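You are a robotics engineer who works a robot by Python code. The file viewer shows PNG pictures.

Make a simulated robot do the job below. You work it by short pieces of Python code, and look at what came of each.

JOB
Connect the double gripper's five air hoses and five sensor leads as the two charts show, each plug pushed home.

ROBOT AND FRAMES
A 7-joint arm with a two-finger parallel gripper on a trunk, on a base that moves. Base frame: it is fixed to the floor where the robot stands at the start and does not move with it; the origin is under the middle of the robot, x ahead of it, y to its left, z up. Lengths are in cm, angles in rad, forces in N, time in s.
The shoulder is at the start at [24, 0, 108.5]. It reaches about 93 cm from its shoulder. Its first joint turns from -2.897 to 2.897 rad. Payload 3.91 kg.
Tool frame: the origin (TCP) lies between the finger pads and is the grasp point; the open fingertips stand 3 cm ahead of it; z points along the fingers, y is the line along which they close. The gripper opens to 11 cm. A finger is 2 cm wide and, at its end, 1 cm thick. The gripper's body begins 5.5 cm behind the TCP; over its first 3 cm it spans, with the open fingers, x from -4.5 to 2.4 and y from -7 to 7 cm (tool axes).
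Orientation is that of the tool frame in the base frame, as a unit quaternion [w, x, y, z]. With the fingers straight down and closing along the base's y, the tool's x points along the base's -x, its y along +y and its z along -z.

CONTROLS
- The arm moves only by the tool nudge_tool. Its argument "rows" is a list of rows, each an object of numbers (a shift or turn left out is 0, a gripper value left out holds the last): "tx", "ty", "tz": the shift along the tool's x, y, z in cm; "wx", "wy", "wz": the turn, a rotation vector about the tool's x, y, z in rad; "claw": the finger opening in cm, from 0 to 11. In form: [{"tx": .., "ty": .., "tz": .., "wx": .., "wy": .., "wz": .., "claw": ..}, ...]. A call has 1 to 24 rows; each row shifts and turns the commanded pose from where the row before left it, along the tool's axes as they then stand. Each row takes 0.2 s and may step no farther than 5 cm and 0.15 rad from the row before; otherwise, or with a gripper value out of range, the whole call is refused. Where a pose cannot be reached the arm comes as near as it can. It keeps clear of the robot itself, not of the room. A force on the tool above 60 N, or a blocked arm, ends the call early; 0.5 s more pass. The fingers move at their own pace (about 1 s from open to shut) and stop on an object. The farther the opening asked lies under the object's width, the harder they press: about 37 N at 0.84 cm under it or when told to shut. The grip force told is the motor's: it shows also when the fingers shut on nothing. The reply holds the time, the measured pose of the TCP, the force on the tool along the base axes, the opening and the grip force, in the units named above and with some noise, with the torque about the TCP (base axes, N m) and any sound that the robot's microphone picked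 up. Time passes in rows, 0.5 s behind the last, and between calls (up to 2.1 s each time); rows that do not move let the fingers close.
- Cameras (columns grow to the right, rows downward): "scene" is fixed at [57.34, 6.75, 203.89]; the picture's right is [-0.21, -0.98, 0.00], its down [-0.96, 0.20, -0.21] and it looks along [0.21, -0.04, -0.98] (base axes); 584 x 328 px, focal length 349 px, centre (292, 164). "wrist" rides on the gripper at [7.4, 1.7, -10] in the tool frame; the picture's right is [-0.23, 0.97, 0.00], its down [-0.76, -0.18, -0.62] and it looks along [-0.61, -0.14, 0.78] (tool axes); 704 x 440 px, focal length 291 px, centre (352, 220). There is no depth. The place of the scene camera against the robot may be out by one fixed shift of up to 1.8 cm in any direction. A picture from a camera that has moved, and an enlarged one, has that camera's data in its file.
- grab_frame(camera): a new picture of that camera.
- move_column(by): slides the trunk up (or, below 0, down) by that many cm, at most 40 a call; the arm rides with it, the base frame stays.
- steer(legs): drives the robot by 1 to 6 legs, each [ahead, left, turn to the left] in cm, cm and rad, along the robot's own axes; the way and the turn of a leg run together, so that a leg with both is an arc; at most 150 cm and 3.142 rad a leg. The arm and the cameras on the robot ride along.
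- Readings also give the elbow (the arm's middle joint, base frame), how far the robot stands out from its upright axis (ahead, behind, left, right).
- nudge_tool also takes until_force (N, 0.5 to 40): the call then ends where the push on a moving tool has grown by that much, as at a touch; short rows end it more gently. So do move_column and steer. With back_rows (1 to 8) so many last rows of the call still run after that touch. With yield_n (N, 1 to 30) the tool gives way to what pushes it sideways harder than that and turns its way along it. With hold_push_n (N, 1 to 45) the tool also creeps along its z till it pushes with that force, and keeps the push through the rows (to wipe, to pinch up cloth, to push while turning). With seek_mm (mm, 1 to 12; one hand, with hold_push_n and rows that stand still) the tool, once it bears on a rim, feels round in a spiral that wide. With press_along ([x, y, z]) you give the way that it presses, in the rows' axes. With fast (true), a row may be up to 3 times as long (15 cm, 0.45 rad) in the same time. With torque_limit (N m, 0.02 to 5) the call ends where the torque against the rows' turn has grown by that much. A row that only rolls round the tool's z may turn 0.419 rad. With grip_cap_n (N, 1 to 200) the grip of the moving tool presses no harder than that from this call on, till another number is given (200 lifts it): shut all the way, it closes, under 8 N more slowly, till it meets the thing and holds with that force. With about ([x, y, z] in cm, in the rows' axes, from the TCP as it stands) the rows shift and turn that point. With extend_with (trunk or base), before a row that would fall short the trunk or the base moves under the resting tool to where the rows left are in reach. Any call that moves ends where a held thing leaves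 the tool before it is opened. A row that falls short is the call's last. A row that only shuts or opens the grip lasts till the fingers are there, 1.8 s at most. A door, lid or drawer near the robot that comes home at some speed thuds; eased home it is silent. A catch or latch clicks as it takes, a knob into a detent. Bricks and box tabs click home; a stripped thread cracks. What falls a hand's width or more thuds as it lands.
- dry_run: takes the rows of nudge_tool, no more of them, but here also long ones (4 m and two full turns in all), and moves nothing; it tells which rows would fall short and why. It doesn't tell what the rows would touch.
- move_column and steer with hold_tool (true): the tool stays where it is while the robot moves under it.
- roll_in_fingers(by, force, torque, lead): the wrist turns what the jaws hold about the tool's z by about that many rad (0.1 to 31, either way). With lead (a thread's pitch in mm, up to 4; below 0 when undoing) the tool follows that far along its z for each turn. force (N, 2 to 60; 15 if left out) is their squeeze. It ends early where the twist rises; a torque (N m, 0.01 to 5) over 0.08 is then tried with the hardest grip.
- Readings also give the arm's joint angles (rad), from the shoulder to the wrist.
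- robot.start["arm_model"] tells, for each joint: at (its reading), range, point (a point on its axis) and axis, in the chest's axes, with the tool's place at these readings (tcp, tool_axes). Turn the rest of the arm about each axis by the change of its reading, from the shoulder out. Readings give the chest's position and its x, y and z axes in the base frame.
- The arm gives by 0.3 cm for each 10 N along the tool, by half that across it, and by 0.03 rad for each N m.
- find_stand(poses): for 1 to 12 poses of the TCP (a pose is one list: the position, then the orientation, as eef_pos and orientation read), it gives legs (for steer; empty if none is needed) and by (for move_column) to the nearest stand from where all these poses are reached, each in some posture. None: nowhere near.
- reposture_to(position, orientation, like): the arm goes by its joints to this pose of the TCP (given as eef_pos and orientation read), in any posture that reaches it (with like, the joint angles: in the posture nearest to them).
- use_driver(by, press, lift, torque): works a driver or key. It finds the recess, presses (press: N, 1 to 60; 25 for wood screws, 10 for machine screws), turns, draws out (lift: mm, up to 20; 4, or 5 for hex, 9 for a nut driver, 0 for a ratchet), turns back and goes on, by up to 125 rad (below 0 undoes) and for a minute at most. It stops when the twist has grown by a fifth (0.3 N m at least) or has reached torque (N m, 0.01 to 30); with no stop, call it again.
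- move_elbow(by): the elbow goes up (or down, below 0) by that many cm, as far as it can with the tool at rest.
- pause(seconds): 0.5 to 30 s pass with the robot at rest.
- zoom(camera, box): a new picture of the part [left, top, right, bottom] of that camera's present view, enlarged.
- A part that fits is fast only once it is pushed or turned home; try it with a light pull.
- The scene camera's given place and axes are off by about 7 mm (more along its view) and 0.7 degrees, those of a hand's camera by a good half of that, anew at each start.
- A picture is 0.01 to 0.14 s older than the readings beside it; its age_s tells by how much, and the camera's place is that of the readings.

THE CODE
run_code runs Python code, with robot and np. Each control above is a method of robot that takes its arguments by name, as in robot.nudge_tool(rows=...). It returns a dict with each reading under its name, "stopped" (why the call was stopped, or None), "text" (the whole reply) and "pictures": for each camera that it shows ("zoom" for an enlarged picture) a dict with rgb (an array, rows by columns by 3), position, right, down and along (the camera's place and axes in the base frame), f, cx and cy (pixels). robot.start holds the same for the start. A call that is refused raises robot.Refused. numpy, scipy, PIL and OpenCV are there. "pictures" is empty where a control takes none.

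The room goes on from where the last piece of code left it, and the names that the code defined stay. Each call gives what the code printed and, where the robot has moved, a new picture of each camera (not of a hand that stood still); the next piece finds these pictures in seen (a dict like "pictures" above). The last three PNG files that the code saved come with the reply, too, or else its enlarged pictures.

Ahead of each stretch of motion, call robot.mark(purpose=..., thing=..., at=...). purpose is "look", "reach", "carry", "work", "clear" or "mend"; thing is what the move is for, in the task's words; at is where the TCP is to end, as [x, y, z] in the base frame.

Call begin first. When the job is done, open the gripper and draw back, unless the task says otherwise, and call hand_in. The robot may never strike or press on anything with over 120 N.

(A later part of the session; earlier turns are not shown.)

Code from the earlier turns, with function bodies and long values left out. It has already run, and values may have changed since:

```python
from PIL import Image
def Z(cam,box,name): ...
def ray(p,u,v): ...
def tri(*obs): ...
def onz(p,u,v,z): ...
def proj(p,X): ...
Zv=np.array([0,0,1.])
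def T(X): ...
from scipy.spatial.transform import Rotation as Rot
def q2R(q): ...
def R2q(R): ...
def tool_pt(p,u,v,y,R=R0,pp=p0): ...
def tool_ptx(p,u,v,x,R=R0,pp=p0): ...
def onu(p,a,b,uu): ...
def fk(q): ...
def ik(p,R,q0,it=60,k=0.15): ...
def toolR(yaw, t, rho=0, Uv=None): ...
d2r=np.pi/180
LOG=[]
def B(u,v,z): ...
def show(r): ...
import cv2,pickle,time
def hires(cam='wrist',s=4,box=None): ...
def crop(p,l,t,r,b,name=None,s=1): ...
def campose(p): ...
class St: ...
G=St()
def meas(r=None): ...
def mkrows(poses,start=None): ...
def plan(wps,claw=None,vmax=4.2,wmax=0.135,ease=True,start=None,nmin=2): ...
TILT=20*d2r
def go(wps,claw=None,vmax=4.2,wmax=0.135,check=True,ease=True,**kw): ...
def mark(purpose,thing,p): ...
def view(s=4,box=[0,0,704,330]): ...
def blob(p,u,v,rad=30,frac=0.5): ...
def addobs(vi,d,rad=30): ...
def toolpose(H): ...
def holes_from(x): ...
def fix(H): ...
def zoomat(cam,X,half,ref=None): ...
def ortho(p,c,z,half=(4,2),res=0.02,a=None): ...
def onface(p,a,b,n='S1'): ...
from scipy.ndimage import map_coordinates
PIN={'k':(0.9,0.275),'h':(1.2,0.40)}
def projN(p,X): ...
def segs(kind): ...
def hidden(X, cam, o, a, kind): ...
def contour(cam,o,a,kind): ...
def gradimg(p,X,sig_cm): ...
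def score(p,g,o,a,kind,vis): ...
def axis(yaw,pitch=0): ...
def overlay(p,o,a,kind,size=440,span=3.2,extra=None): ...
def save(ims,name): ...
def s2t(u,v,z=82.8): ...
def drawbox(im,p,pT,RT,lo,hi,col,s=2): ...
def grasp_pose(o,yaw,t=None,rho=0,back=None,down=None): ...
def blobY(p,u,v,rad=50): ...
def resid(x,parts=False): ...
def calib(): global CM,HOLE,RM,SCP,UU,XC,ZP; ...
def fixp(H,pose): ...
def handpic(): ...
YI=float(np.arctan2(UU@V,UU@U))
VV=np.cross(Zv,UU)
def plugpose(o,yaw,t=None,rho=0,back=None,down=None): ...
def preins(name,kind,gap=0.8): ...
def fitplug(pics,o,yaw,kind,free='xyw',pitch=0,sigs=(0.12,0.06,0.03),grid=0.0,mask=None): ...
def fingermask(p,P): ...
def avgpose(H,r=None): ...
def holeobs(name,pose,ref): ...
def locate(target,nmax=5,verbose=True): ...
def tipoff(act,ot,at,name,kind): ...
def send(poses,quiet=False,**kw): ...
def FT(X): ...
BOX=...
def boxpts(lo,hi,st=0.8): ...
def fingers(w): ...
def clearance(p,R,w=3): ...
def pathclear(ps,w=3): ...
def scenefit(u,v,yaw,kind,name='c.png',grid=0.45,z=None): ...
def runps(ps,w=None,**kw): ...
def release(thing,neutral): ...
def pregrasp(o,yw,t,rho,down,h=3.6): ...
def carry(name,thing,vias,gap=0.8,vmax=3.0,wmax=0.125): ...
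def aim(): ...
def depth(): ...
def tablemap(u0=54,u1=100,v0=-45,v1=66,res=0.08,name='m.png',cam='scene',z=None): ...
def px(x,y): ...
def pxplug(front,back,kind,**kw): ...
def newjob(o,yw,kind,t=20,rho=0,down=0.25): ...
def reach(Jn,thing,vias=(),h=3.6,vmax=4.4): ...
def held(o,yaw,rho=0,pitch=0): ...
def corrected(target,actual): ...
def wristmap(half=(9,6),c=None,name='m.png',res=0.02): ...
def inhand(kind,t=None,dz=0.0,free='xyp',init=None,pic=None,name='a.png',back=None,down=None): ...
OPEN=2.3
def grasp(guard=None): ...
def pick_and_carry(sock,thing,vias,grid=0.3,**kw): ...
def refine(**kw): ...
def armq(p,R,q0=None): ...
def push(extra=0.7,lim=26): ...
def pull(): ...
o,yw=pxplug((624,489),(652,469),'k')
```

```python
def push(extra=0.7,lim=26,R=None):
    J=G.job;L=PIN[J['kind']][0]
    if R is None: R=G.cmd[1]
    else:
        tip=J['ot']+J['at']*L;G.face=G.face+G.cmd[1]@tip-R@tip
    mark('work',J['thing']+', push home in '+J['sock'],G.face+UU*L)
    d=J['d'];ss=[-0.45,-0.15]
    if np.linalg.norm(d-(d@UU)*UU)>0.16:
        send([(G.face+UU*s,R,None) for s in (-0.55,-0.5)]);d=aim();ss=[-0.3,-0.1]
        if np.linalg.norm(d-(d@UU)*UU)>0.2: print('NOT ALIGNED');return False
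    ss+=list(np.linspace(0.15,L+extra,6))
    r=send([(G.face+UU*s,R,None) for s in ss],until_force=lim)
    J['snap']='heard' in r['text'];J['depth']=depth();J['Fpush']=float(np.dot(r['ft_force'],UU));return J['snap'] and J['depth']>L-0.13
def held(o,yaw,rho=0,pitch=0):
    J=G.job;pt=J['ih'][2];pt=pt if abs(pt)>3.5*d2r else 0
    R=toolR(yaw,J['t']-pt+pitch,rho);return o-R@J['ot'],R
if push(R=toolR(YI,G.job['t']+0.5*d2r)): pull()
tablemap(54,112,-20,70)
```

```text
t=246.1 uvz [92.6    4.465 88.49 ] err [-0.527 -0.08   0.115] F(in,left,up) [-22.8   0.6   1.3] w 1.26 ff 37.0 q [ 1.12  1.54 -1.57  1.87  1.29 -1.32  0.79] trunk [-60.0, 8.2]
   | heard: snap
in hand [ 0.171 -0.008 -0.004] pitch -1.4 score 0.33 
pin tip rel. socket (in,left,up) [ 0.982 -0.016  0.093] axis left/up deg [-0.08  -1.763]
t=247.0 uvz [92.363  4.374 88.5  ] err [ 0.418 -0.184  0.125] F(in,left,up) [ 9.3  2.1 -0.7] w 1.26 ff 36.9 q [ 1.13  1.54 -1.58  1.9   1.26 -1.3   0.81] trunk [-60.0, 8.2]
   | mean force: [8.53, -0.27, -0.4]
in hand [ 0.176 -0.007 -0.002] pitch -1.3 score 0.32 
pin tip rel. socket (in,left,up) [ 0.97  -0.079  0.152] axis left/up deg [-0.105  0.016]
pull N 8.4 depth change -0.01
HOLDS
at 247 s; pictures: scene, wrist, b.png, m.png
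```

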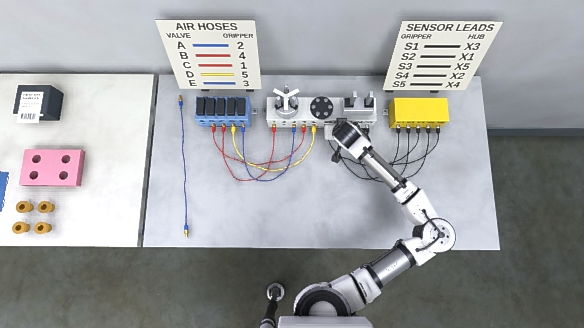

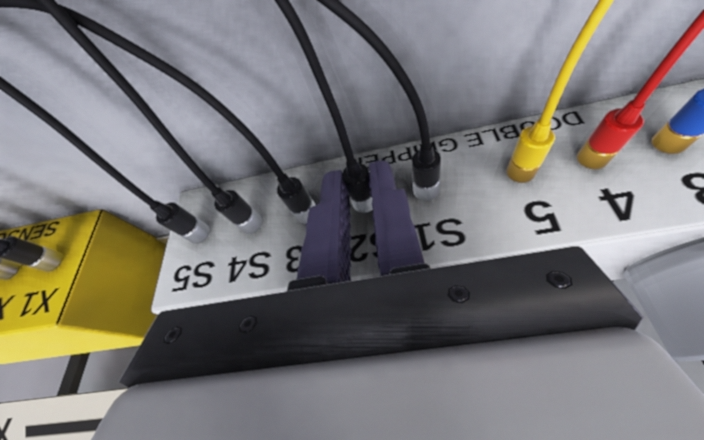

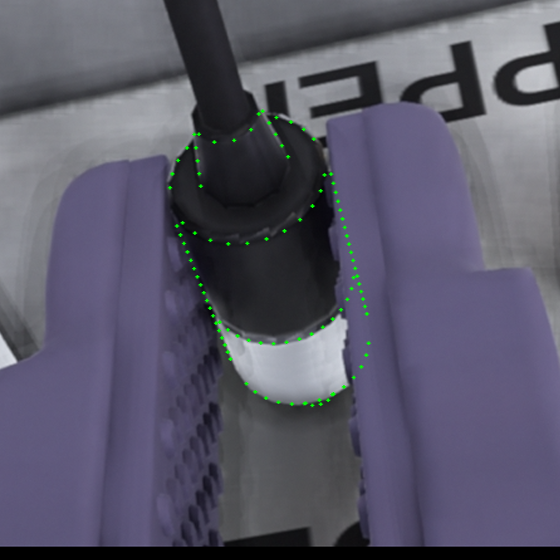

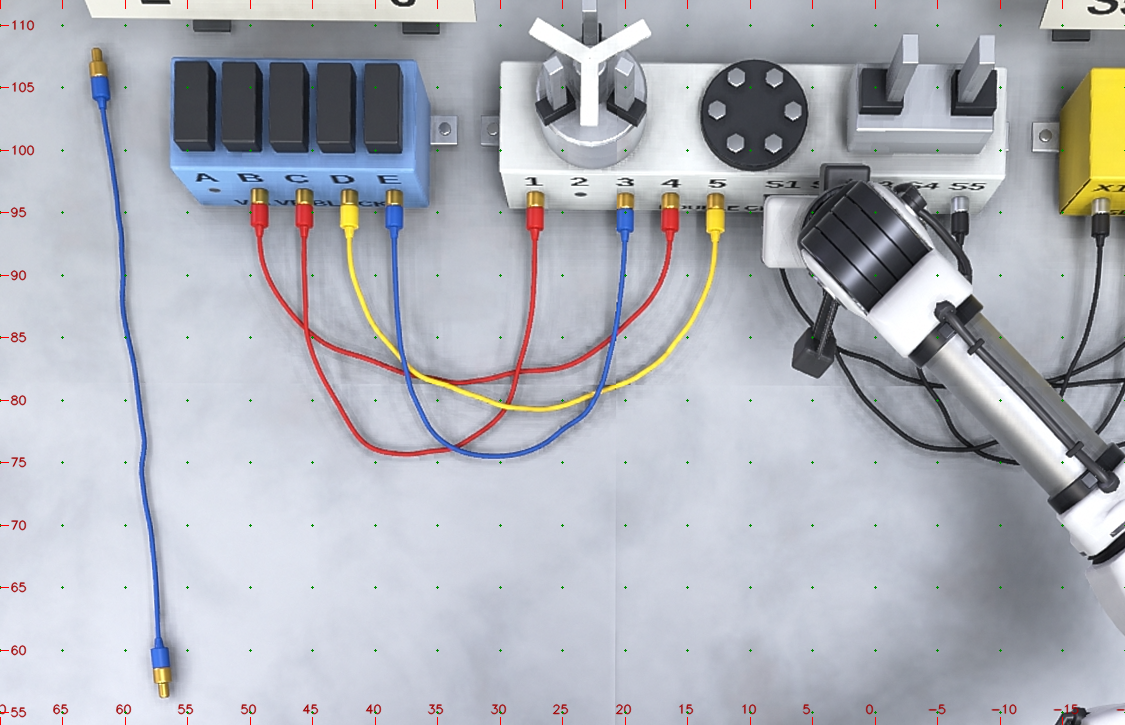

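```python
BOX[6]=(13.3,30,32,63,80,130)
o,yw=pxplug((97,62),(101,97),'h')
Jn=newjob(o,yw,'h')
J=G.job
release(J['thing']+' in '+J['sock'],J['neutral'])
G.job=Jn;pg,pre=pregrasp(o,yw,Jn['t'],0,Jn['down'])
mark('reach','second blue hose, far plug',pg)
r=runps(plan([(B(86.5,9,93.5),toolR(0,TILT))],claw=OPEN))
before=meas()
r=robot.steer(legs=[[0,15,0]]);G.last=r;LOG.append(r);print(r['stopped'],r['robot x, y, heading'],T(meas()[0]))
after=meas();dR=after[1]@before[1].T
G.cmd=(after[0]+(G.cmd[0]-before[0])*0.0,Rot.from_rotvec([0,0,Rot.from_matrix(dR).as_rotvec()[2]]).as_matrix()@G.cmd[1])
print(armq(*pre),armq(pg,pre[1]))
ps=plan([(B(86.5,48,93.5),toolR(2*d2r,TILT)),(B(93,61,92.5),toolR(5*d2r,TILT)),pre],claw=OPEN)
r=runps(ps)
o,yw,sc=refine(grid=0.6)
```

```text
scene fit [106.871  62.161  82.544] 6.0 0.53
clearance at grasp [1.97 2.46 0.11]
t=248.5 uvz [90.804  4.402 91.47 ] err [ 0.091 -0.17   0.118] F(in,left,up) [-0.1 -0.4  0.2] w 2.25 ff 0.2 q [ 1.16  1.57 -1.52  1.95  1.31 -1.35  0.82] trunk [-60.0, 8.2]
rows 3 clearance body/fingers/table [6.05 3.54 6.93]
t=249.4 uvz [86.452  8.981 93.5  ] err [-0.048 -0.019  0.   ] F(in,left,up) [ 0.7 -0.5  0.3] w 2.25 ff 0.1 q [ 1.15  1.62 -1.48  2.1   1.37 -1.42  0.96] trunk [-60.0, 8.2]
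None [19.5, 25.39, -0.216] [86.693 23.699 93.35 ]
(array([-0.02,  1.53, -1.52,  1.  ,  1.23, -1.38,  0.93]), np.float64(0.0), np.float64(0.0)) (array([-0.06,  1.48, -1.52,  0.9 ,  1.2 , -1.32,  0.88]), np.float64(0.0), np.float64(0.0))
rows 14 clearance body/fingers/table [2.47 3.68 3.49]
t=254.7 uvz [103.377  61.866  88.45 ] err [ 0.192  0.095 -0.046] F(in,left,up) [ 0.6 -0.1  0.4] w 2.25 ff 0.1 q [-0.03  1.56 -1.57  0.99  1.28 -1.35  0.94] trunk [-60.0, 8.3]
wrist fit [107.067  62.102  82.544] yaw 6.0 pitch 0.0 score 0.51 moved [ 0.196 -0.06   0.   ] actual-cmd [ 0.153  0.154 -0.113]
at 255 s; pictures: scene, wrist, c.png, a.png
```

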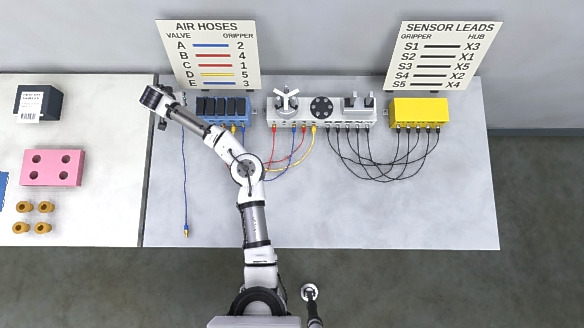

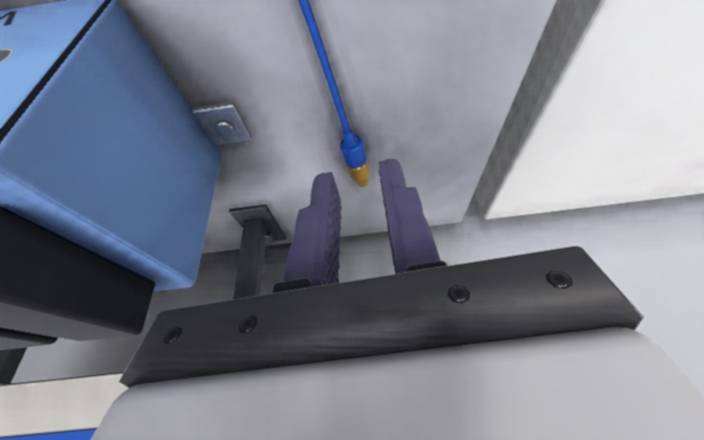

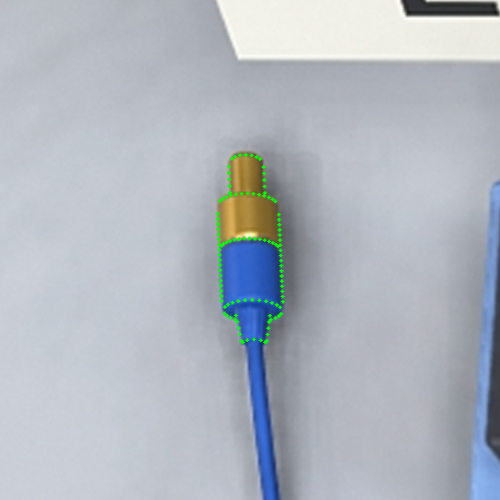

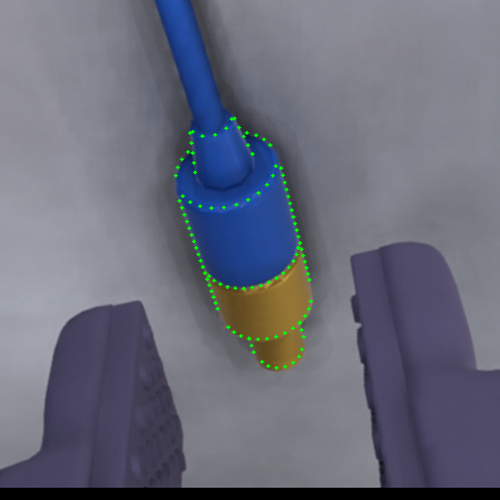

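```python
r=grasp()
if 1.15<r['gripper_width']<1.45:
    d=carry('2','second blue hose, plug',[(105.6,62,87,5),(99,59.5,96.5,-5),(94,46,98.5,-15),(90,30,93,-12),(90.7,23.9,88.6,-3),(92.4,23.45,86.5,0)],vmax=3.4)
tablemap(48,102,-20,72)
```

```text
t=256.5 uvz [104.486  61.938  85.1  ] err [ 0.093  0.2   -0.03 ] F(in,left,up) [-0.6  2.1  2.1] w 1.29 ff 37.3 q [-0.05  1.52 -1.61  0.91  1.28 -1.29  0.9 ] trunk [-60.0, 8.3]
tool minus wanted [0.037 0.006 0.005]
in hand [0.072 0.002 0.056] pitch 1.0 score 0.26 
rows 20 clearance body/fingers/table [2.06 2.58 1.7 ]
t=260.9 uvz [90.72  23.406 88.48 ] err [-0.066 -0.092  0.114] F(in,left,up) [-0.1  0.3  0. ] w 1.28 ff 37.0 q [ 1.08  1.54 -1.56  1.96  1.27 -1.38  0.91] trunk [-60.0, 8.3]
sockets seen []
in hand [ 0.139 -0.003  0.032] pitch -0.0 score 0.33 
pin tip rel. socket (in,left,up) [-0.77   0.005  0.08 ] axis left/up deg [-0.18  0.02]
at 261 s; pictures: scene, wrist, b.png, m.png
```

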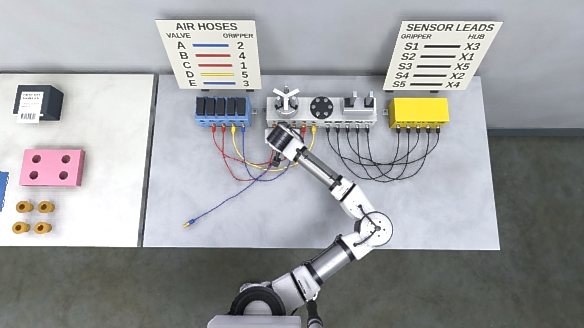

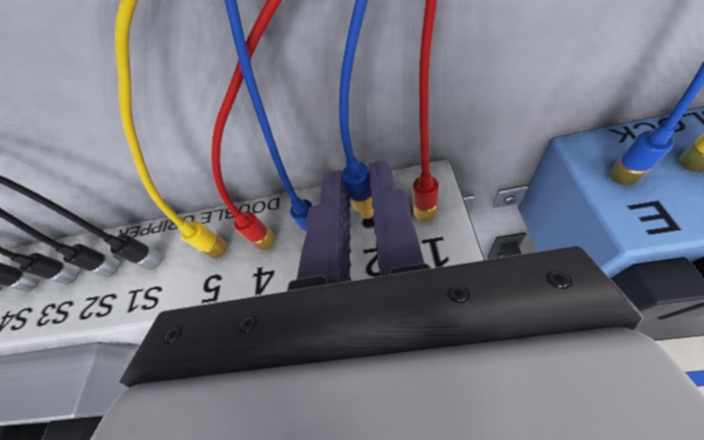

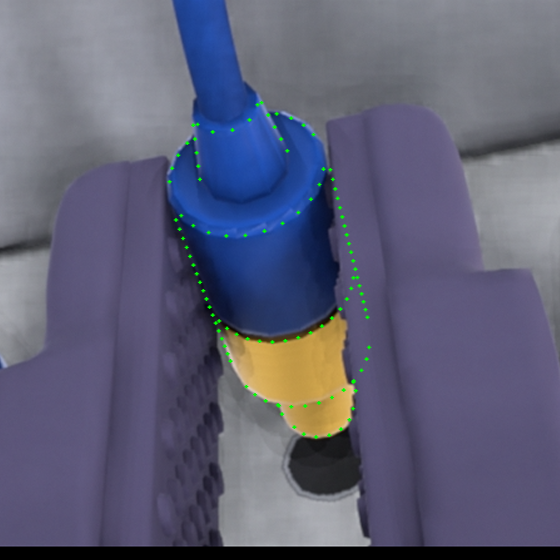

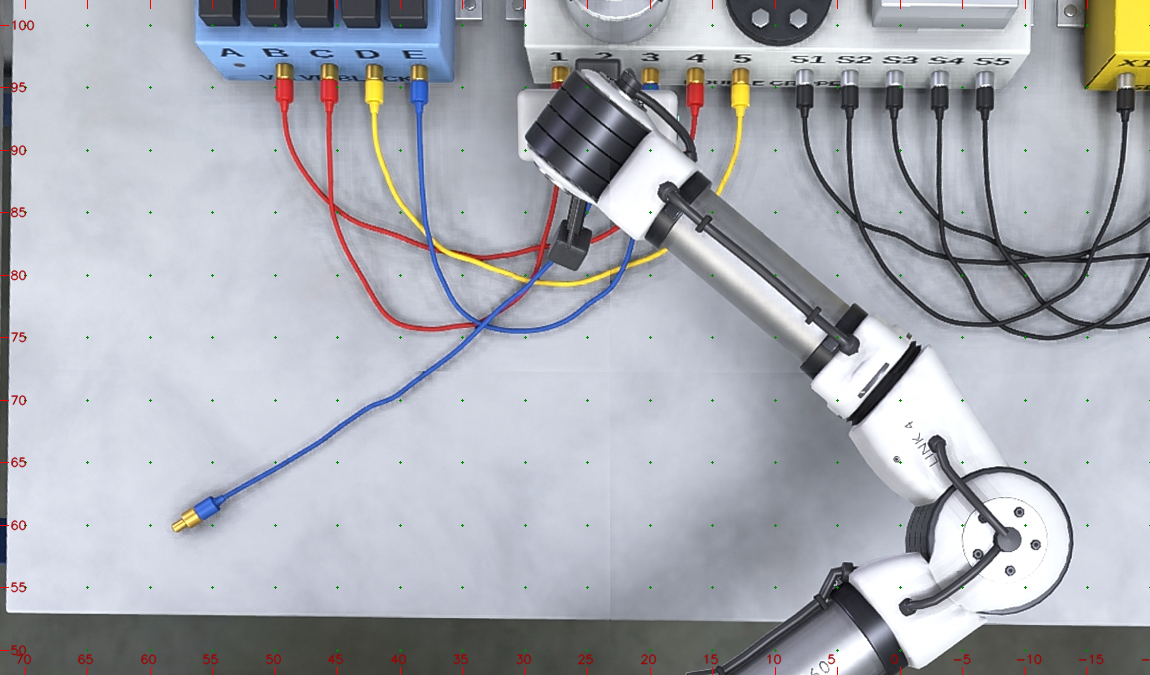

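```python
_holeobs=holeobs
def holeobs(name,pose,ref):
    o=_holeobs(name,pose,ref)
    if o is not None or name!=G.job.get('sock') or not G.partial: return o
    P=fixp(ref,pose);u,v=proj(P,HOLE[name]);l=float(u-58.667);t=float(v-36.667)
    z=robot.zoom(camera='wrist',box=[l,t,l+117.333,t+73.333])['pictures']['zoom'];Pz=fixp(z,pose)
    rh=0.322 if name[0] in 'SX' else 0.45;res=0.01;xs=np.arange(-0.8,0.8,res)+res/2
    X=HOLE[name]+xs[None,:,None]*(-VV)+xs[:,None,None]*(-Zv);uv=projN(Pz,X)-0.5
    im=cv2.remap(z['rgb'],uv[...,0].astype(np.float32),uv[...,1].astype(np.float32),cv2.INTER_CUBIC)
    g=cv2.GaussianBlur(im.astype(np.float32).mean(2),(0,0),1.2)
    th=np.radians(np.linspace(-110,25,30));cs=np.stack([np.cos(th),np.sin(th)],1)
    def sc(c):
        a=(c+cs*(rh-0.02))/res+79.5;b=(c+cs*(rh+0.02))/res+79.5
        return (map_coordinates(g,[b[:,1],b[:,0]],order=1,mode='nearest')-map_coordinates(g,[a[:,1],a[:,0]],order=1,mode='nearest')).mean()
    c=max((np.array([a,b]) for a in np.arange(-0.3,0.31,0.01) for b in np.arange(-0.3,0.31,0.01)),key=sc)
    im=cv2.resize(im,None,fx=3,fy=3,interpolation=cv2.INTER_CUBIC)
    for q in (c+cs*rh)/res*3+240: cv2.circle(im,(int(q[0]),int(q[1])),1,(0,255,0),-1)
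    Image.fromarray(im).save('a.png');print('partial rim',c,sc(c))
    if sc(c)<20: return None
    Xc=HOLE[name]-c[0]*VV-c[1]*Zv;uvz=proj(Pz,Xc)
    return np.array([(uvz[0]-z['cx'])/z['f'],(uvz[1]-z['cy'])/z['f']]),np.r_[c,rh],30,im
G.partial=True;d=aim();G.partial=False
```

```text
sockets seen ['2']
in hand [ 0.141 -0.003  0.031] pitch -0.0 score 0.32 
pin tip rel. socket (in,left,up) [-0.808  0.103 -0.093] axis left/up deg [-0.172  0.   ]
at 261 s; pictures: b.png
```

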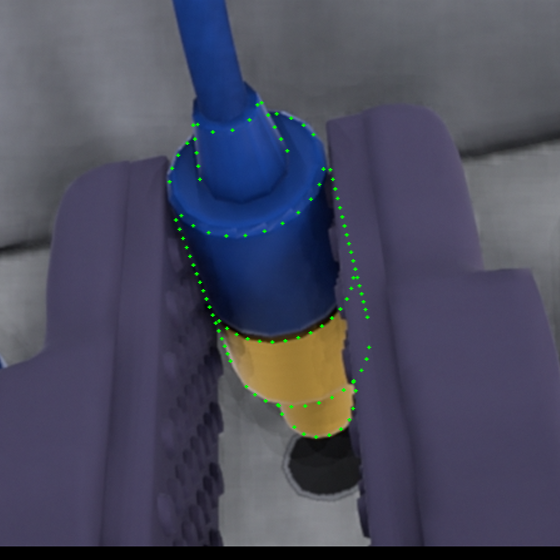

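```python
ref=robot.grab_frame(camera='wrist')['pictures']['wrist'];p0_=avgpose(ref)
print('cam',T(toolpose(ref)[0]),'read',T(meas()[0]),'cmd',T(G.cmd[0]))
_h=_holeobs;_holeobs=lambda *a:None;G.partial=True
act=locate('2');tipoff(act,G.job['ot'],G.job['at'],'2','h')
_holeobs=_h;G.partial=False
ims=[]
for n,kind in (('1','h'),('4','h'),('5','h'),('E','h'),('S1','k')):
    u,v=proj(fixp(ref,act),HOLE[n]-UU*1.2);l=float(np.clip(u-70,0,564));z=robot.zoom(camera='wrist',box=[l,float(v-44),l+140,float(v+44)])['pictures']['zoom'];P=fixp(z,act)
    Pm=lambda p,X:((X-HOLE[n])@UU)>-0.01
    o_,y_,_,sc=fitplug([P],HOLE[n]+UU*0.02,YI,kind,'yz',sigs=(0.08,0.04,0.02),mask=Pm);dd=o_-HOLE[n];print(n,'seen off by (left,up)',round(dd@VV,3),round(dd[2],3),round(sc,2));ims.append(overlay(P,o_,axis(YI),kind,300))
save(ims,'c.png')
```

```text
cam [90.776 23.666 88.456] read [90.72  23.406 88.48 ] cmd [90.786 23.498 88.366]
partial rim [ 0.06 -0.17] 67.92429
sockets seen {'2': ([0.06, -0.17, 0.45], 30)} 
 pose shift [-0.033  0.061 -0.145] [0.121 0.208 0.127] res [ 0.1 -0.3]
pin tip rel. socket (in,left,up) [-0.802  0.066 -0.066] axis left/up deg [-0.173  0.   ]
1 seen off by (left,up) 0.014 -0.016 0.49
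4 seen off by (left,up) -0.005 0.028 0.48
5 seen off by (left,up) -0.015 -0.011 0.49
E seen off by (left,up) -0.004 -0.004 0.48
S1 seen off by (left,up) -0.003 -0.025 0.52
at 261 s; pictures: a.png, c.png
```

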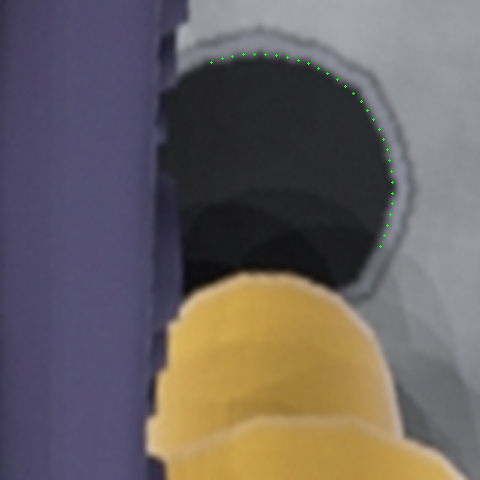

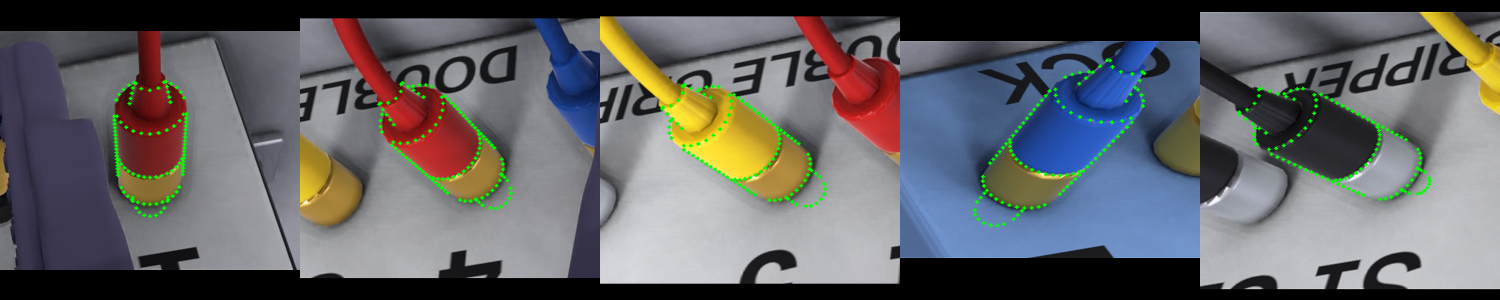

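```python
J=G.job;d=tipoff(act,J['ot'],J['at'],'2','h');J['d']=d;G.face=G.cmd[0]-d
if push(): pull()
tablemap(48,102,-20,72)
```

```text
pin tip rel. socket (in,left,up) [-0.802  0.066 -0.066] axis left/up deg [-0.173  0.   ]
t=262.9 uvz [92.862 23.573 88.42 ] err [-0.625  0.172 -0.012] F(in,left,up) [-18.1  -1.2   0.1] w 1.28 ff 36.8 q [ 1.03  1.54 -1.55  1.87  1.29 -1.39  0.87] trunk [-59.4, 8.9]
   | heard: snap
in hand [ 0.136 -0.     0.018] pitch -0.6 score 0.30 
pin tip rel. socket (in,left,up) [ 1.259  0.008 -0.066] axis left/up deg [-0.228 -1.479]
t=263.8 uvz [92.782 23.515 88.51 ] err [0.288 0.102 0.078] F(in,left,up) [ 8.4  0.6 -1.5] w 1.28 ff 36.2 q [ 1.04  1.53 -1.55  1.9   1.26 -1.37  0.88] trunk [-59.4, 8.9]
   | mean force: [8.96, -1.71, -1.28]
in hand [0.135 0.    0.02 ] pitch -0.5 score 0.31 
pin tip rel. socket (in,left,up) [ 1.263 -0.006  0.166] axis left/up deg [-0.313  0.012]
pull N 9.1 depth change 0.00
HOLDS
at 264 s; pictures: scene, wrist, b.png, m.png
```

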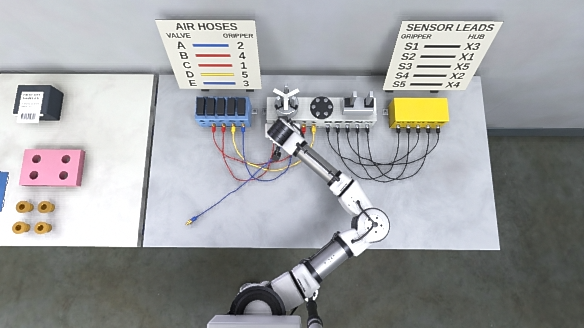

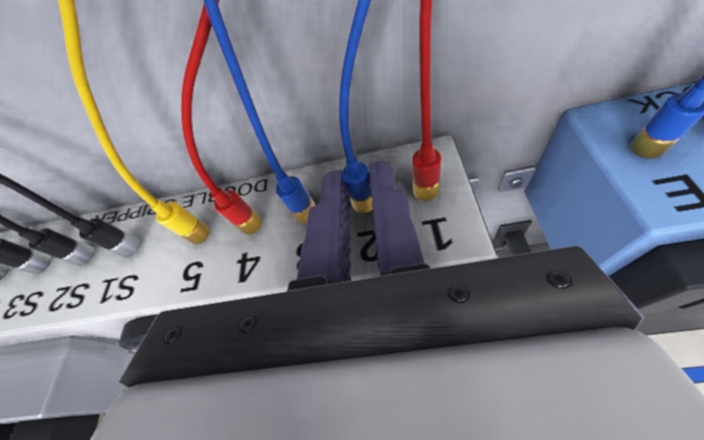

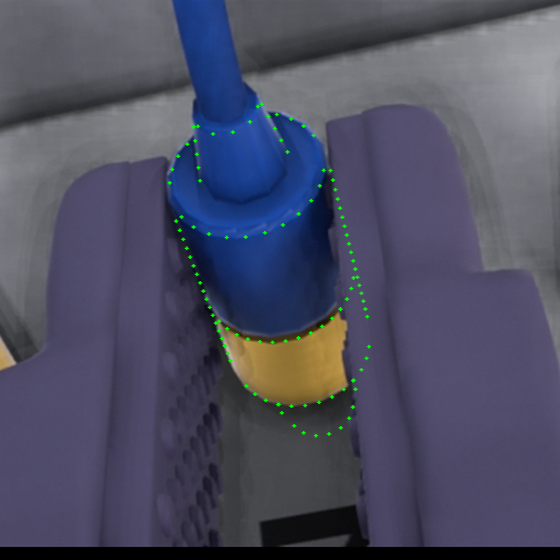

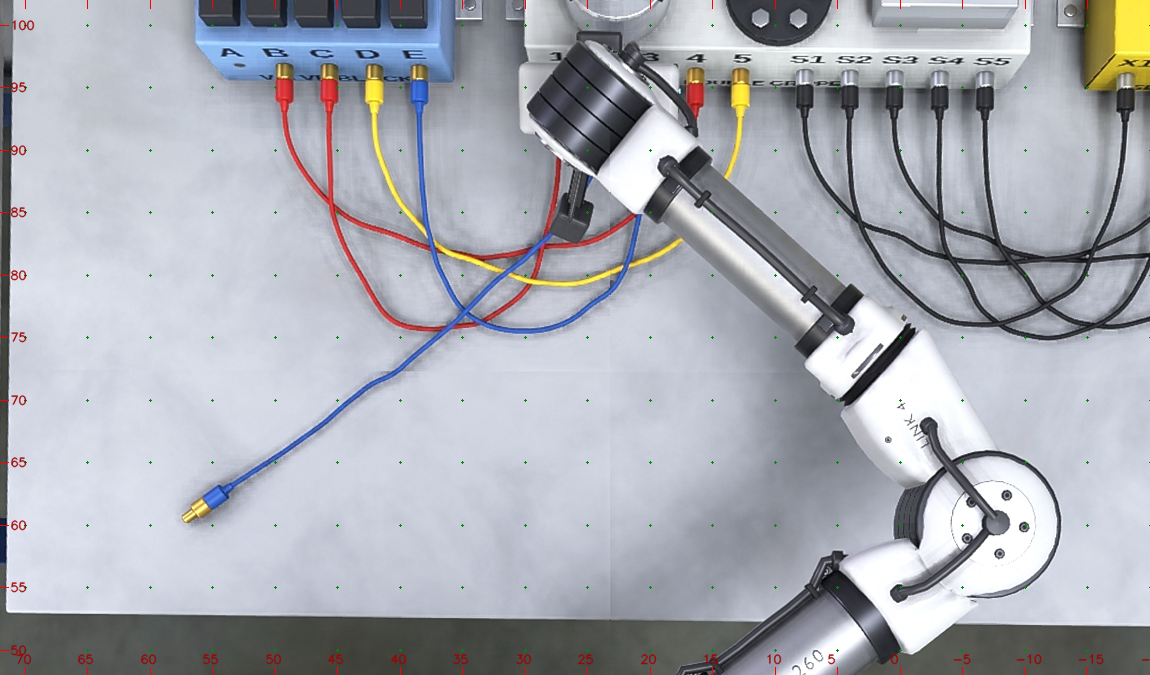

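```python
o,yw=pxplug((195,512),(225,489),'h')
print(armq(*grasp_pose(o,yw)))
reach(newjob(o,yw,'h'),'second blue hose, near plug',[(77,38,92.5,62)])
G.partial=True
d=pick_and_carry('A','second blue hose, plug',[(62.6,55.2,85.8,122),(77,53,88.5,62),(90.3,52.1,87.4,6),(92.4,51.95,86.3,0)],wmax=0.135)
G.partial=False
```

```text
scene fit [61.081 56.335 82.544] 125.8 0.58
(array([ 0.55,  1.44, -1.62,  2.33,  1.59, -1.31, -0.44]), np.float64(0.0), np.float64(0.0))
clearance at grasp [9.   9.   0.11]
t=265.5 uvz [91.205 23.529 91.54 ] err [-0.134  0.103  0.101] F(in,left,up) [ 0.  -0.2  0.1] w 2.24 ff 0.1 q [ 1.07  1.58 -1.5   1.94  1.33 -1.42  0.89] trunk [-59.4, 8.9]
rows 18 clearance body/fingers/table [3.27 2.79 3.49]
t=269.6 uvz [63.356 53.577 88.47 ] err [ 0.107  0.249 -0.026] F(in,left,up) [ 0.2 -0.7  0.5] w 2.24 ff 0.1 q [ 0.56  1.46 -1.53  2.32  1.67 -1.37 -0.45] trunk [-60.0, 8.2]
wrist fit [61.102 56.331 82.544] yaw 126.0 pitch 0.0 score 0.58 moved [ 0.021 -0.004  0.   ] actual-cmd [ 0.067  0.239 -0.08 ]
t=271.4 uvz [62.599 54.306 85.23 ] err [0.01  0.218 0.105] F(in,left,up) [ 1.6 -1.2  3.8] w 1.26 ff 36.6 q [ 0.55  1.42 -1.63  2.32  1.57 -1.32 -0.45] trunk [-60.0, 8.2]
tool minus wanted [0.006 0.137 0.098]
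in hand [ 0.14  -0.013  0.001] pitch 1.0 score 0.29 
rows 19 clearance body/fingers/table [3.82 2.65 1.47]
t=275.7 uvz [91.077 51.927 88.29 ] err [ 0.035 -0.09  -0.133] F(in,left,up) [ 0.2  0.  -0.4] w 1.26 ff 37.1 q [ 0.39  1.55 -1.58  1.75  1.2  -1.5   1.38] trunk [-60.0, 8.2]
sockets seen ['A']
in hand [ 0.15  -0.023  0.02 ] pitch 1.8 score 0.26 
pin tip rel. socket (in,left,up) [-0.742  0.063 -0.103] axis left/up deg [-0.346  2.113]
at 276 s; pictures: scene, wrist, c.png, a.png, b.png
```

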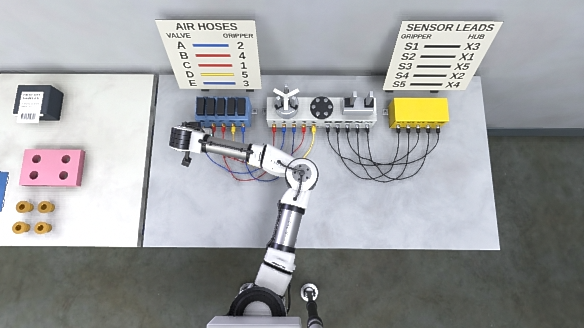

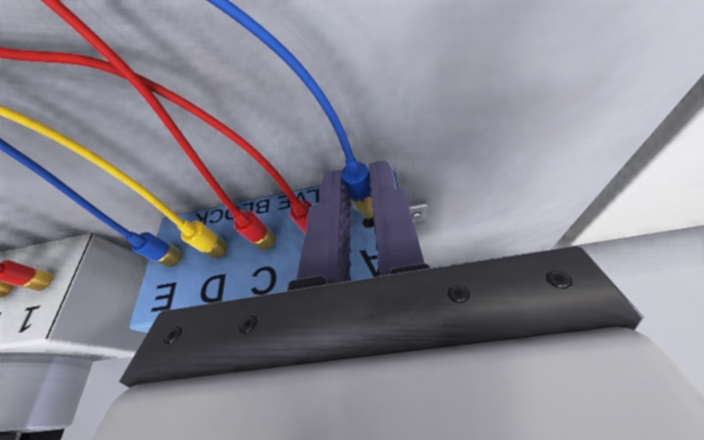

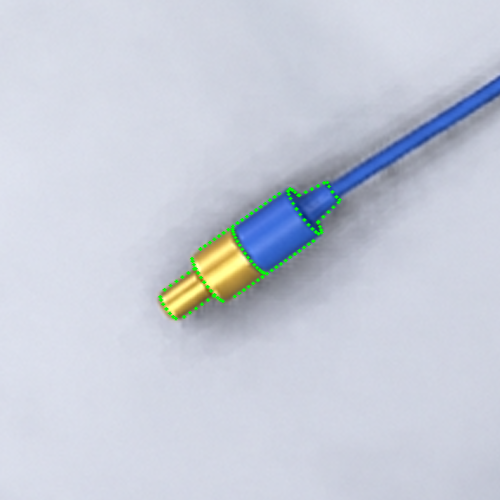

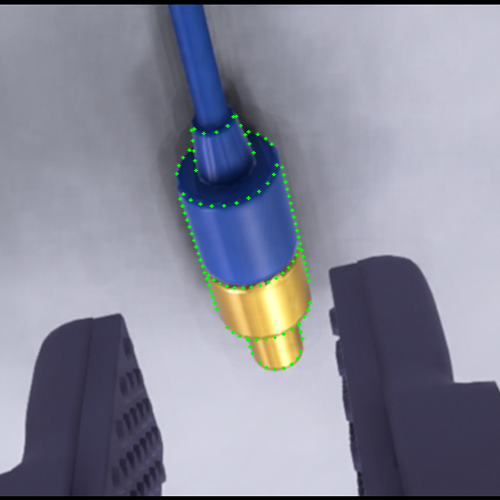

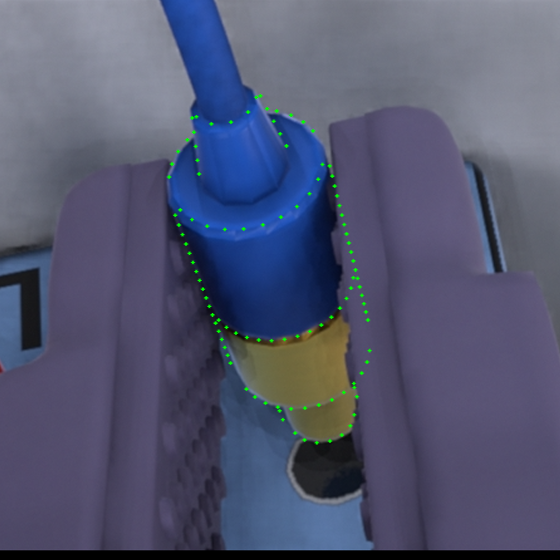

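```python
G.face=G.face+np.array([0,0,0.02])
if push(): pull()
```

```text
t=277.6 uvz [93.12  51.981 88.52 ] err [-0.564  0.057 -0.026] F(in,left,up) [-12.1  -5.8  -1.1] w 1.26 ff 36.8 q [ 0.36  1.54 -1.57  1.65  1.22 -1.5   1.31] trunk [-60.0, 8.2]
   | heard: snap
in hand [ 0.205 -0.024 -0.024] pitch 0.0 score 0.24 (free pitch -2.0 gains -0.012)
pin tip rel. socket (in,left,up) [ 1.4   -0.074  0.055] axis left/up deg [-0.33  -0.651]
t=278.4 uvz [93.081 51.972 88.47 ] err [ 0.152  0.04  -0.076] F(in,left,up) [ 4.3 -1.3 -0.9] w 1.26 ff 37.4 q [ 0.37  1.54 -1.57  1.67  1.2  -1.49  1.32] trunk [-60.0, 8.2]
   | mean force: [3.63, -2.48, -2.25]
in hand [ 0.203 -0.024 -0.024] pitch 0.0 score 0.24 (free pitch -1.9 gains -0.014)
pin tip rel. socket (in,left,up) [ 1.43  -0.074 -0.002] axis left/up deg [-0.46   0.125]
pull N 4.1 depth change 0.03
HOLDS
at 278 s; pictures: scene, wrist, b.png
```

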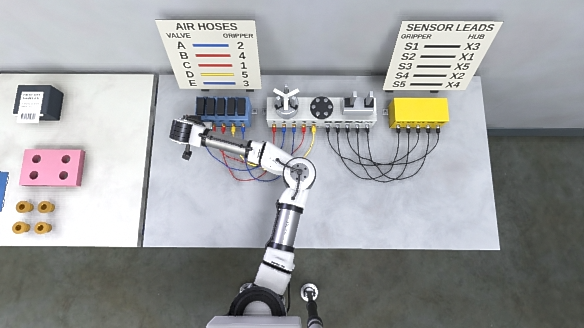

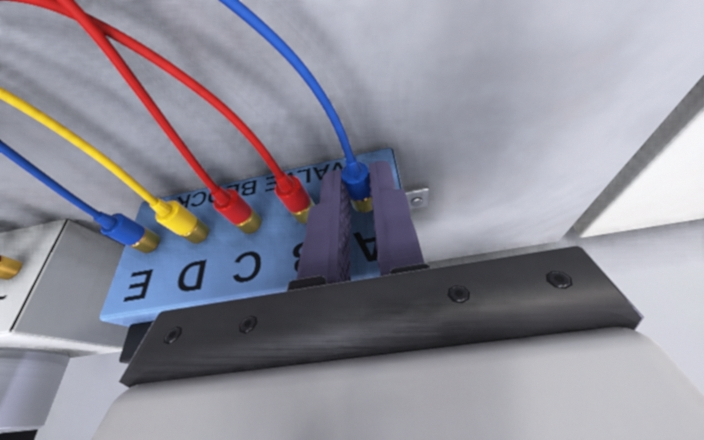

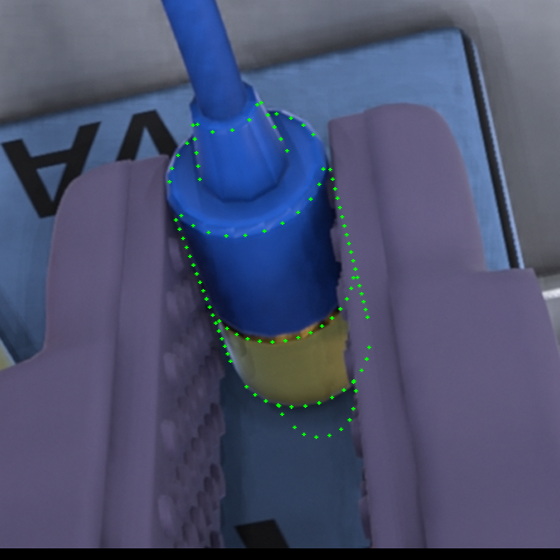

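```python
J=G.job;release(J['thing']+' in A',J['neutral'])
end=(B(68,57,99),toolR(0,TILT));mark('clear','finished hoses and leads',end[0])
r=runps(plan([(B(85,54,95.5),toolR(0,TILT)),end],claw=8.0),8)
tablemap(68,104,-38,58,0.06)
for n in ['A','B','C','D','E','1','2','3','4','5','S1','S2','S3','S4','S5','X1','X2','X3','X4','X5']:
    zz=zoomat('scene',HOLE[n],40);kind='k' if n[0] in 'SX' else 'h'
    o_,y_,_,sc=fitplug([zz],HOLE[n],YI,kind,'xyw',sigs=(0.06,0.03),mask=lambda p,X:((X-HOLE[n])@UU)>0.02)
    print(n,'gap %.2f side %.2f yaw %.1f score %.2f'%((HOLE[n]-o_)@UU,(o_-HOLE[n])@VV,(y_-YI)/d2r,sc))
```

```text
t=279.8 uvz [91.648 52.078 91.63 ] err [-0.126  0.132  0.077] F(in,left,up) [-0.1  0.5  1. ] w 2.29 ff 0.0 q [ 0.38  1.59 -1.53  1.72  1.25 -1.54  1.35] trunk [-60.0, 8.2]
rows 8 clearance body/fingers/table [7.48 3.43 7.64]
t=281.8 uvz [67.947 57.338 98.9  ] err [-0.053  0.338 -0.1  ] F(in,left,up) [-0.5  0.2  0.3] w 8.04 ff 0.1 q [ 0.24  1.78 -1.38  2.23  1.53 -1.74  1.98] trunk [-60.0, 8.2]
A gap -0.04 side -0.00 yaw 0.1 score 0.49
B gap -0.06 side -0.01 yaw 0.3 score 0.43
C gap -0.05 side 0.01 yaw 0.4 score 0.48
D gap 0.04 side -0.03 yaw -0.1 score 0.49
E gap -0.03 side 0.02 yaw 0.1 score 0.45
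1 gap -0.04 side 0.03 yaw -0.5 score 0.51
2 gap 0.01 side 0.03 yaw -0.0 score 0.49
3 gap 0.02 side 0.02 yaw -0.2 score 0.50
4 gap -0.04 side 0.04 yaw -0.1 score 0.54
5 gap -0.03 side 0.02 yaw 0.2 score 0.50
S1 gap -0.04 side 0.02 yaw 0.8 score 0.51
S2 gap -0.01 side 0.02 yaw 0.8 score 0.49
S3 gap -0.01 side 0.04 yaw 0.4 score 0.45
S4 gap -0.03 side 0.02 yaw 0.8 score 0.50
S5 gap -0.03 side 0.01 yaw 1.1 score 0.52
X1 gap 0.01 side 0.01 yaw -0.6 score 0.56
X2 gap 0.01 side -0.00 yaw -0.3 score 0.57
X3 gap -0.01 side 0.01 yaw -0.3 score 0.55
X4 gap 0.01 side 0.00 yaw -0.1 score 0.57
X5 gap 0.00 side -0.01 yaw -0.1 score 0.59
at 282 s; pictures: scene, wrist, m.png
```

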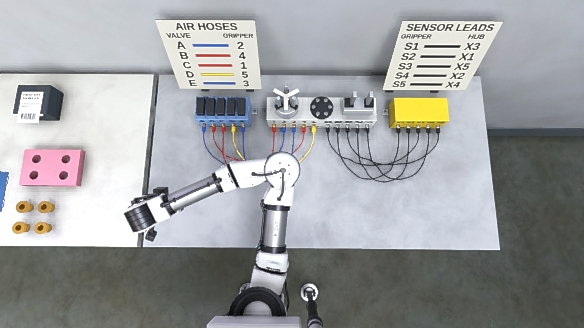

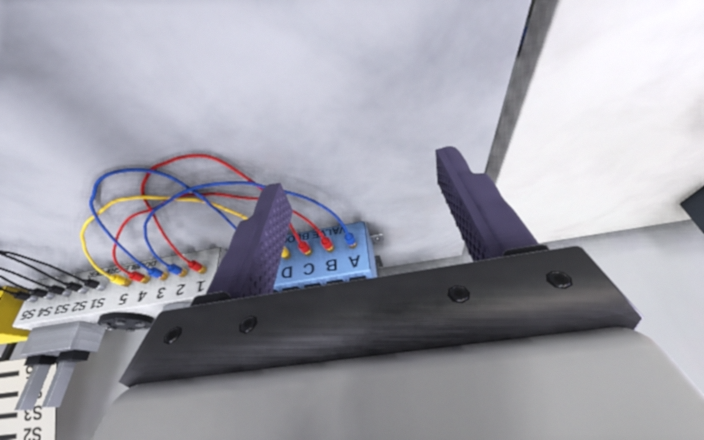

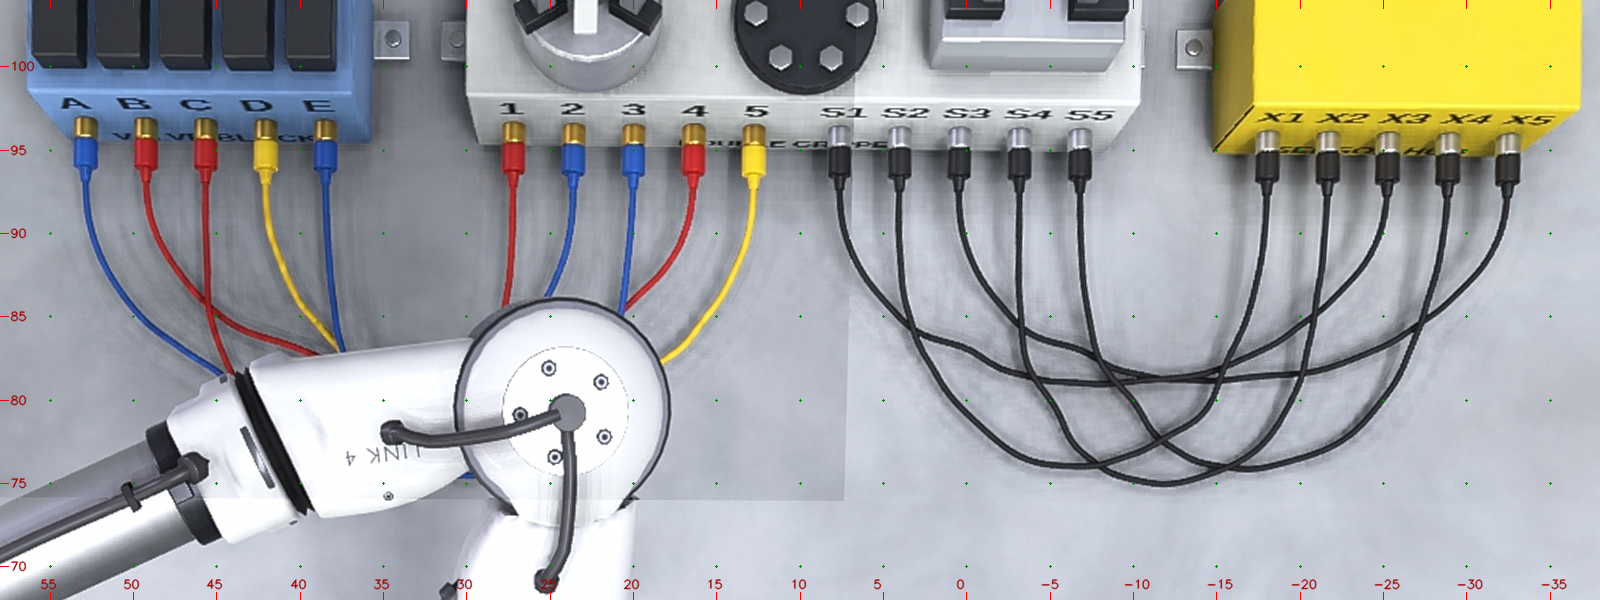

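```python
ims=[]
for n in ('C','3'):
    zz=zoomat('scene',HOLE[n]-UU*1.5,32)
    im=ortho(zz,HOLE[n]-UU*1.6,HOLE[n][2],(8.5,2.6),0.0125,a=-VV).copy()
    for s in (0,1.2,2.8,3.6):
        y=int(round((2.6-1.6+s)/0.0125));im[y,::6]=(0,255,0)
    ims.append(im)
Image.fromarray(np.vstack(ims)).save('a.png')
ref=robot.grab_frame(camera='wrist')['pictures']['wrist'];u,v=proj(fix(ref),HOLE['C'])
Image.fromarray(robot.zoom(camera='wrist',box=[float(u-59),float(v-45),float(u+59),float(v+29)])['pictures']['zoom']['rgb']).save('b.png')
c1_=robot.zoom(camera='scene',box=[145,12,275,95])['pictures']['zoom']['rgb'];c2_=robot.zoom(camera='scene',box=[378,12,508,95])['pictures']['zoom']['rgb'];save([c1_,c2_],'c.png')
```

```text
at 282 s; pictures: a.png, b.png, c.png
```

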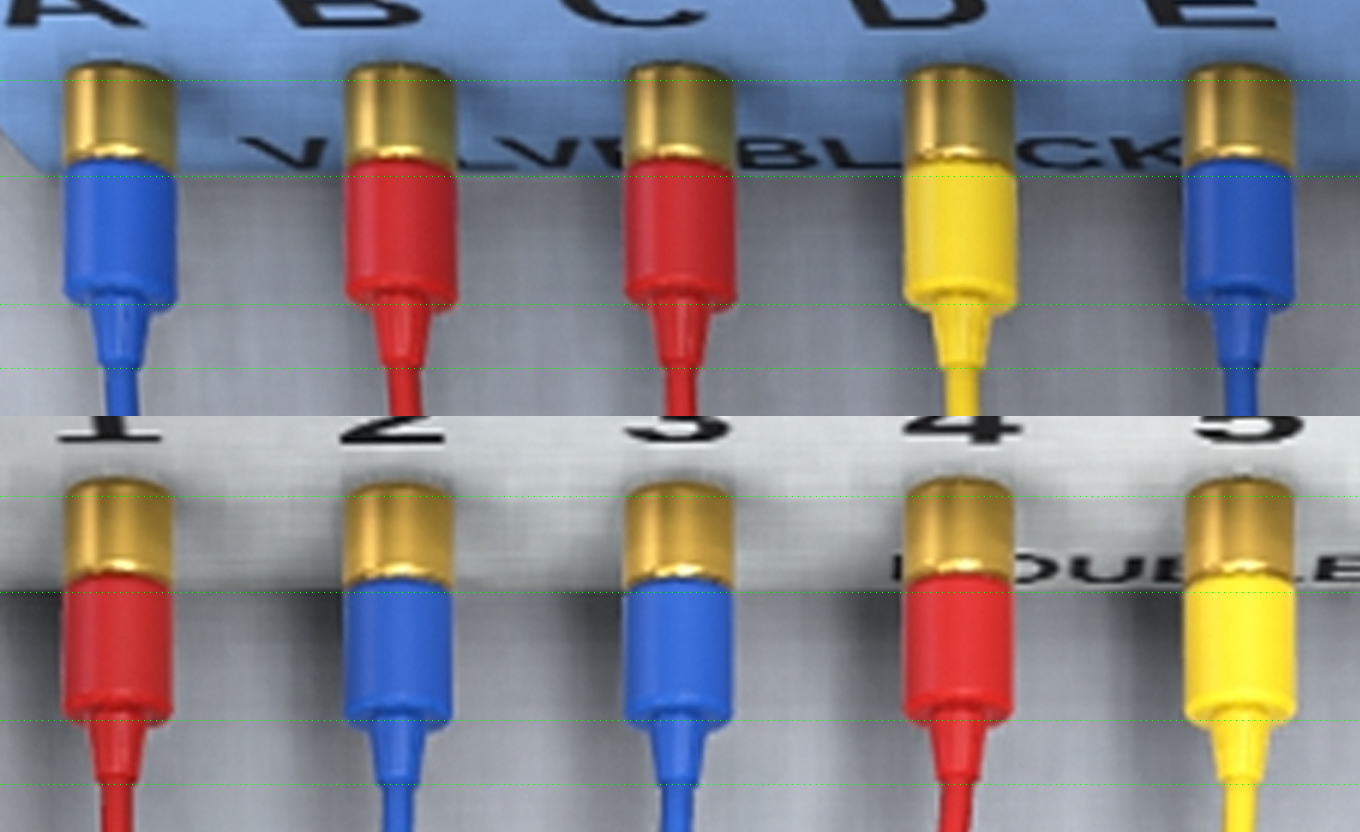

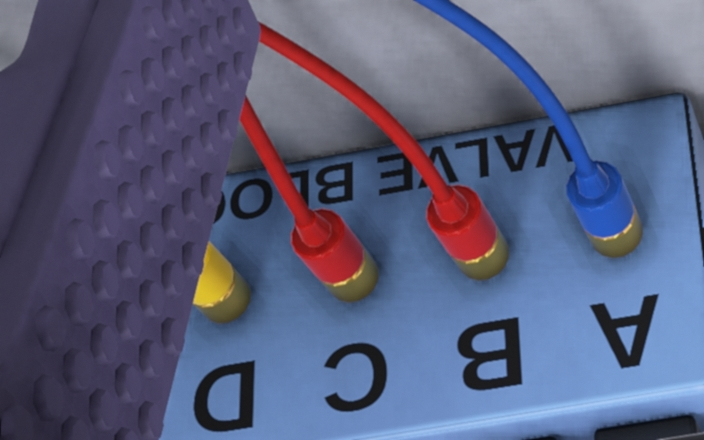

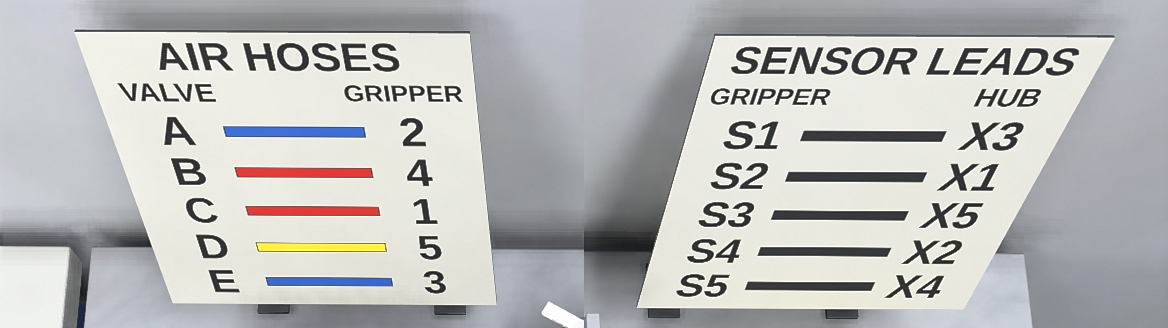

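Request:
hand_in()

```text
Handed in.
```

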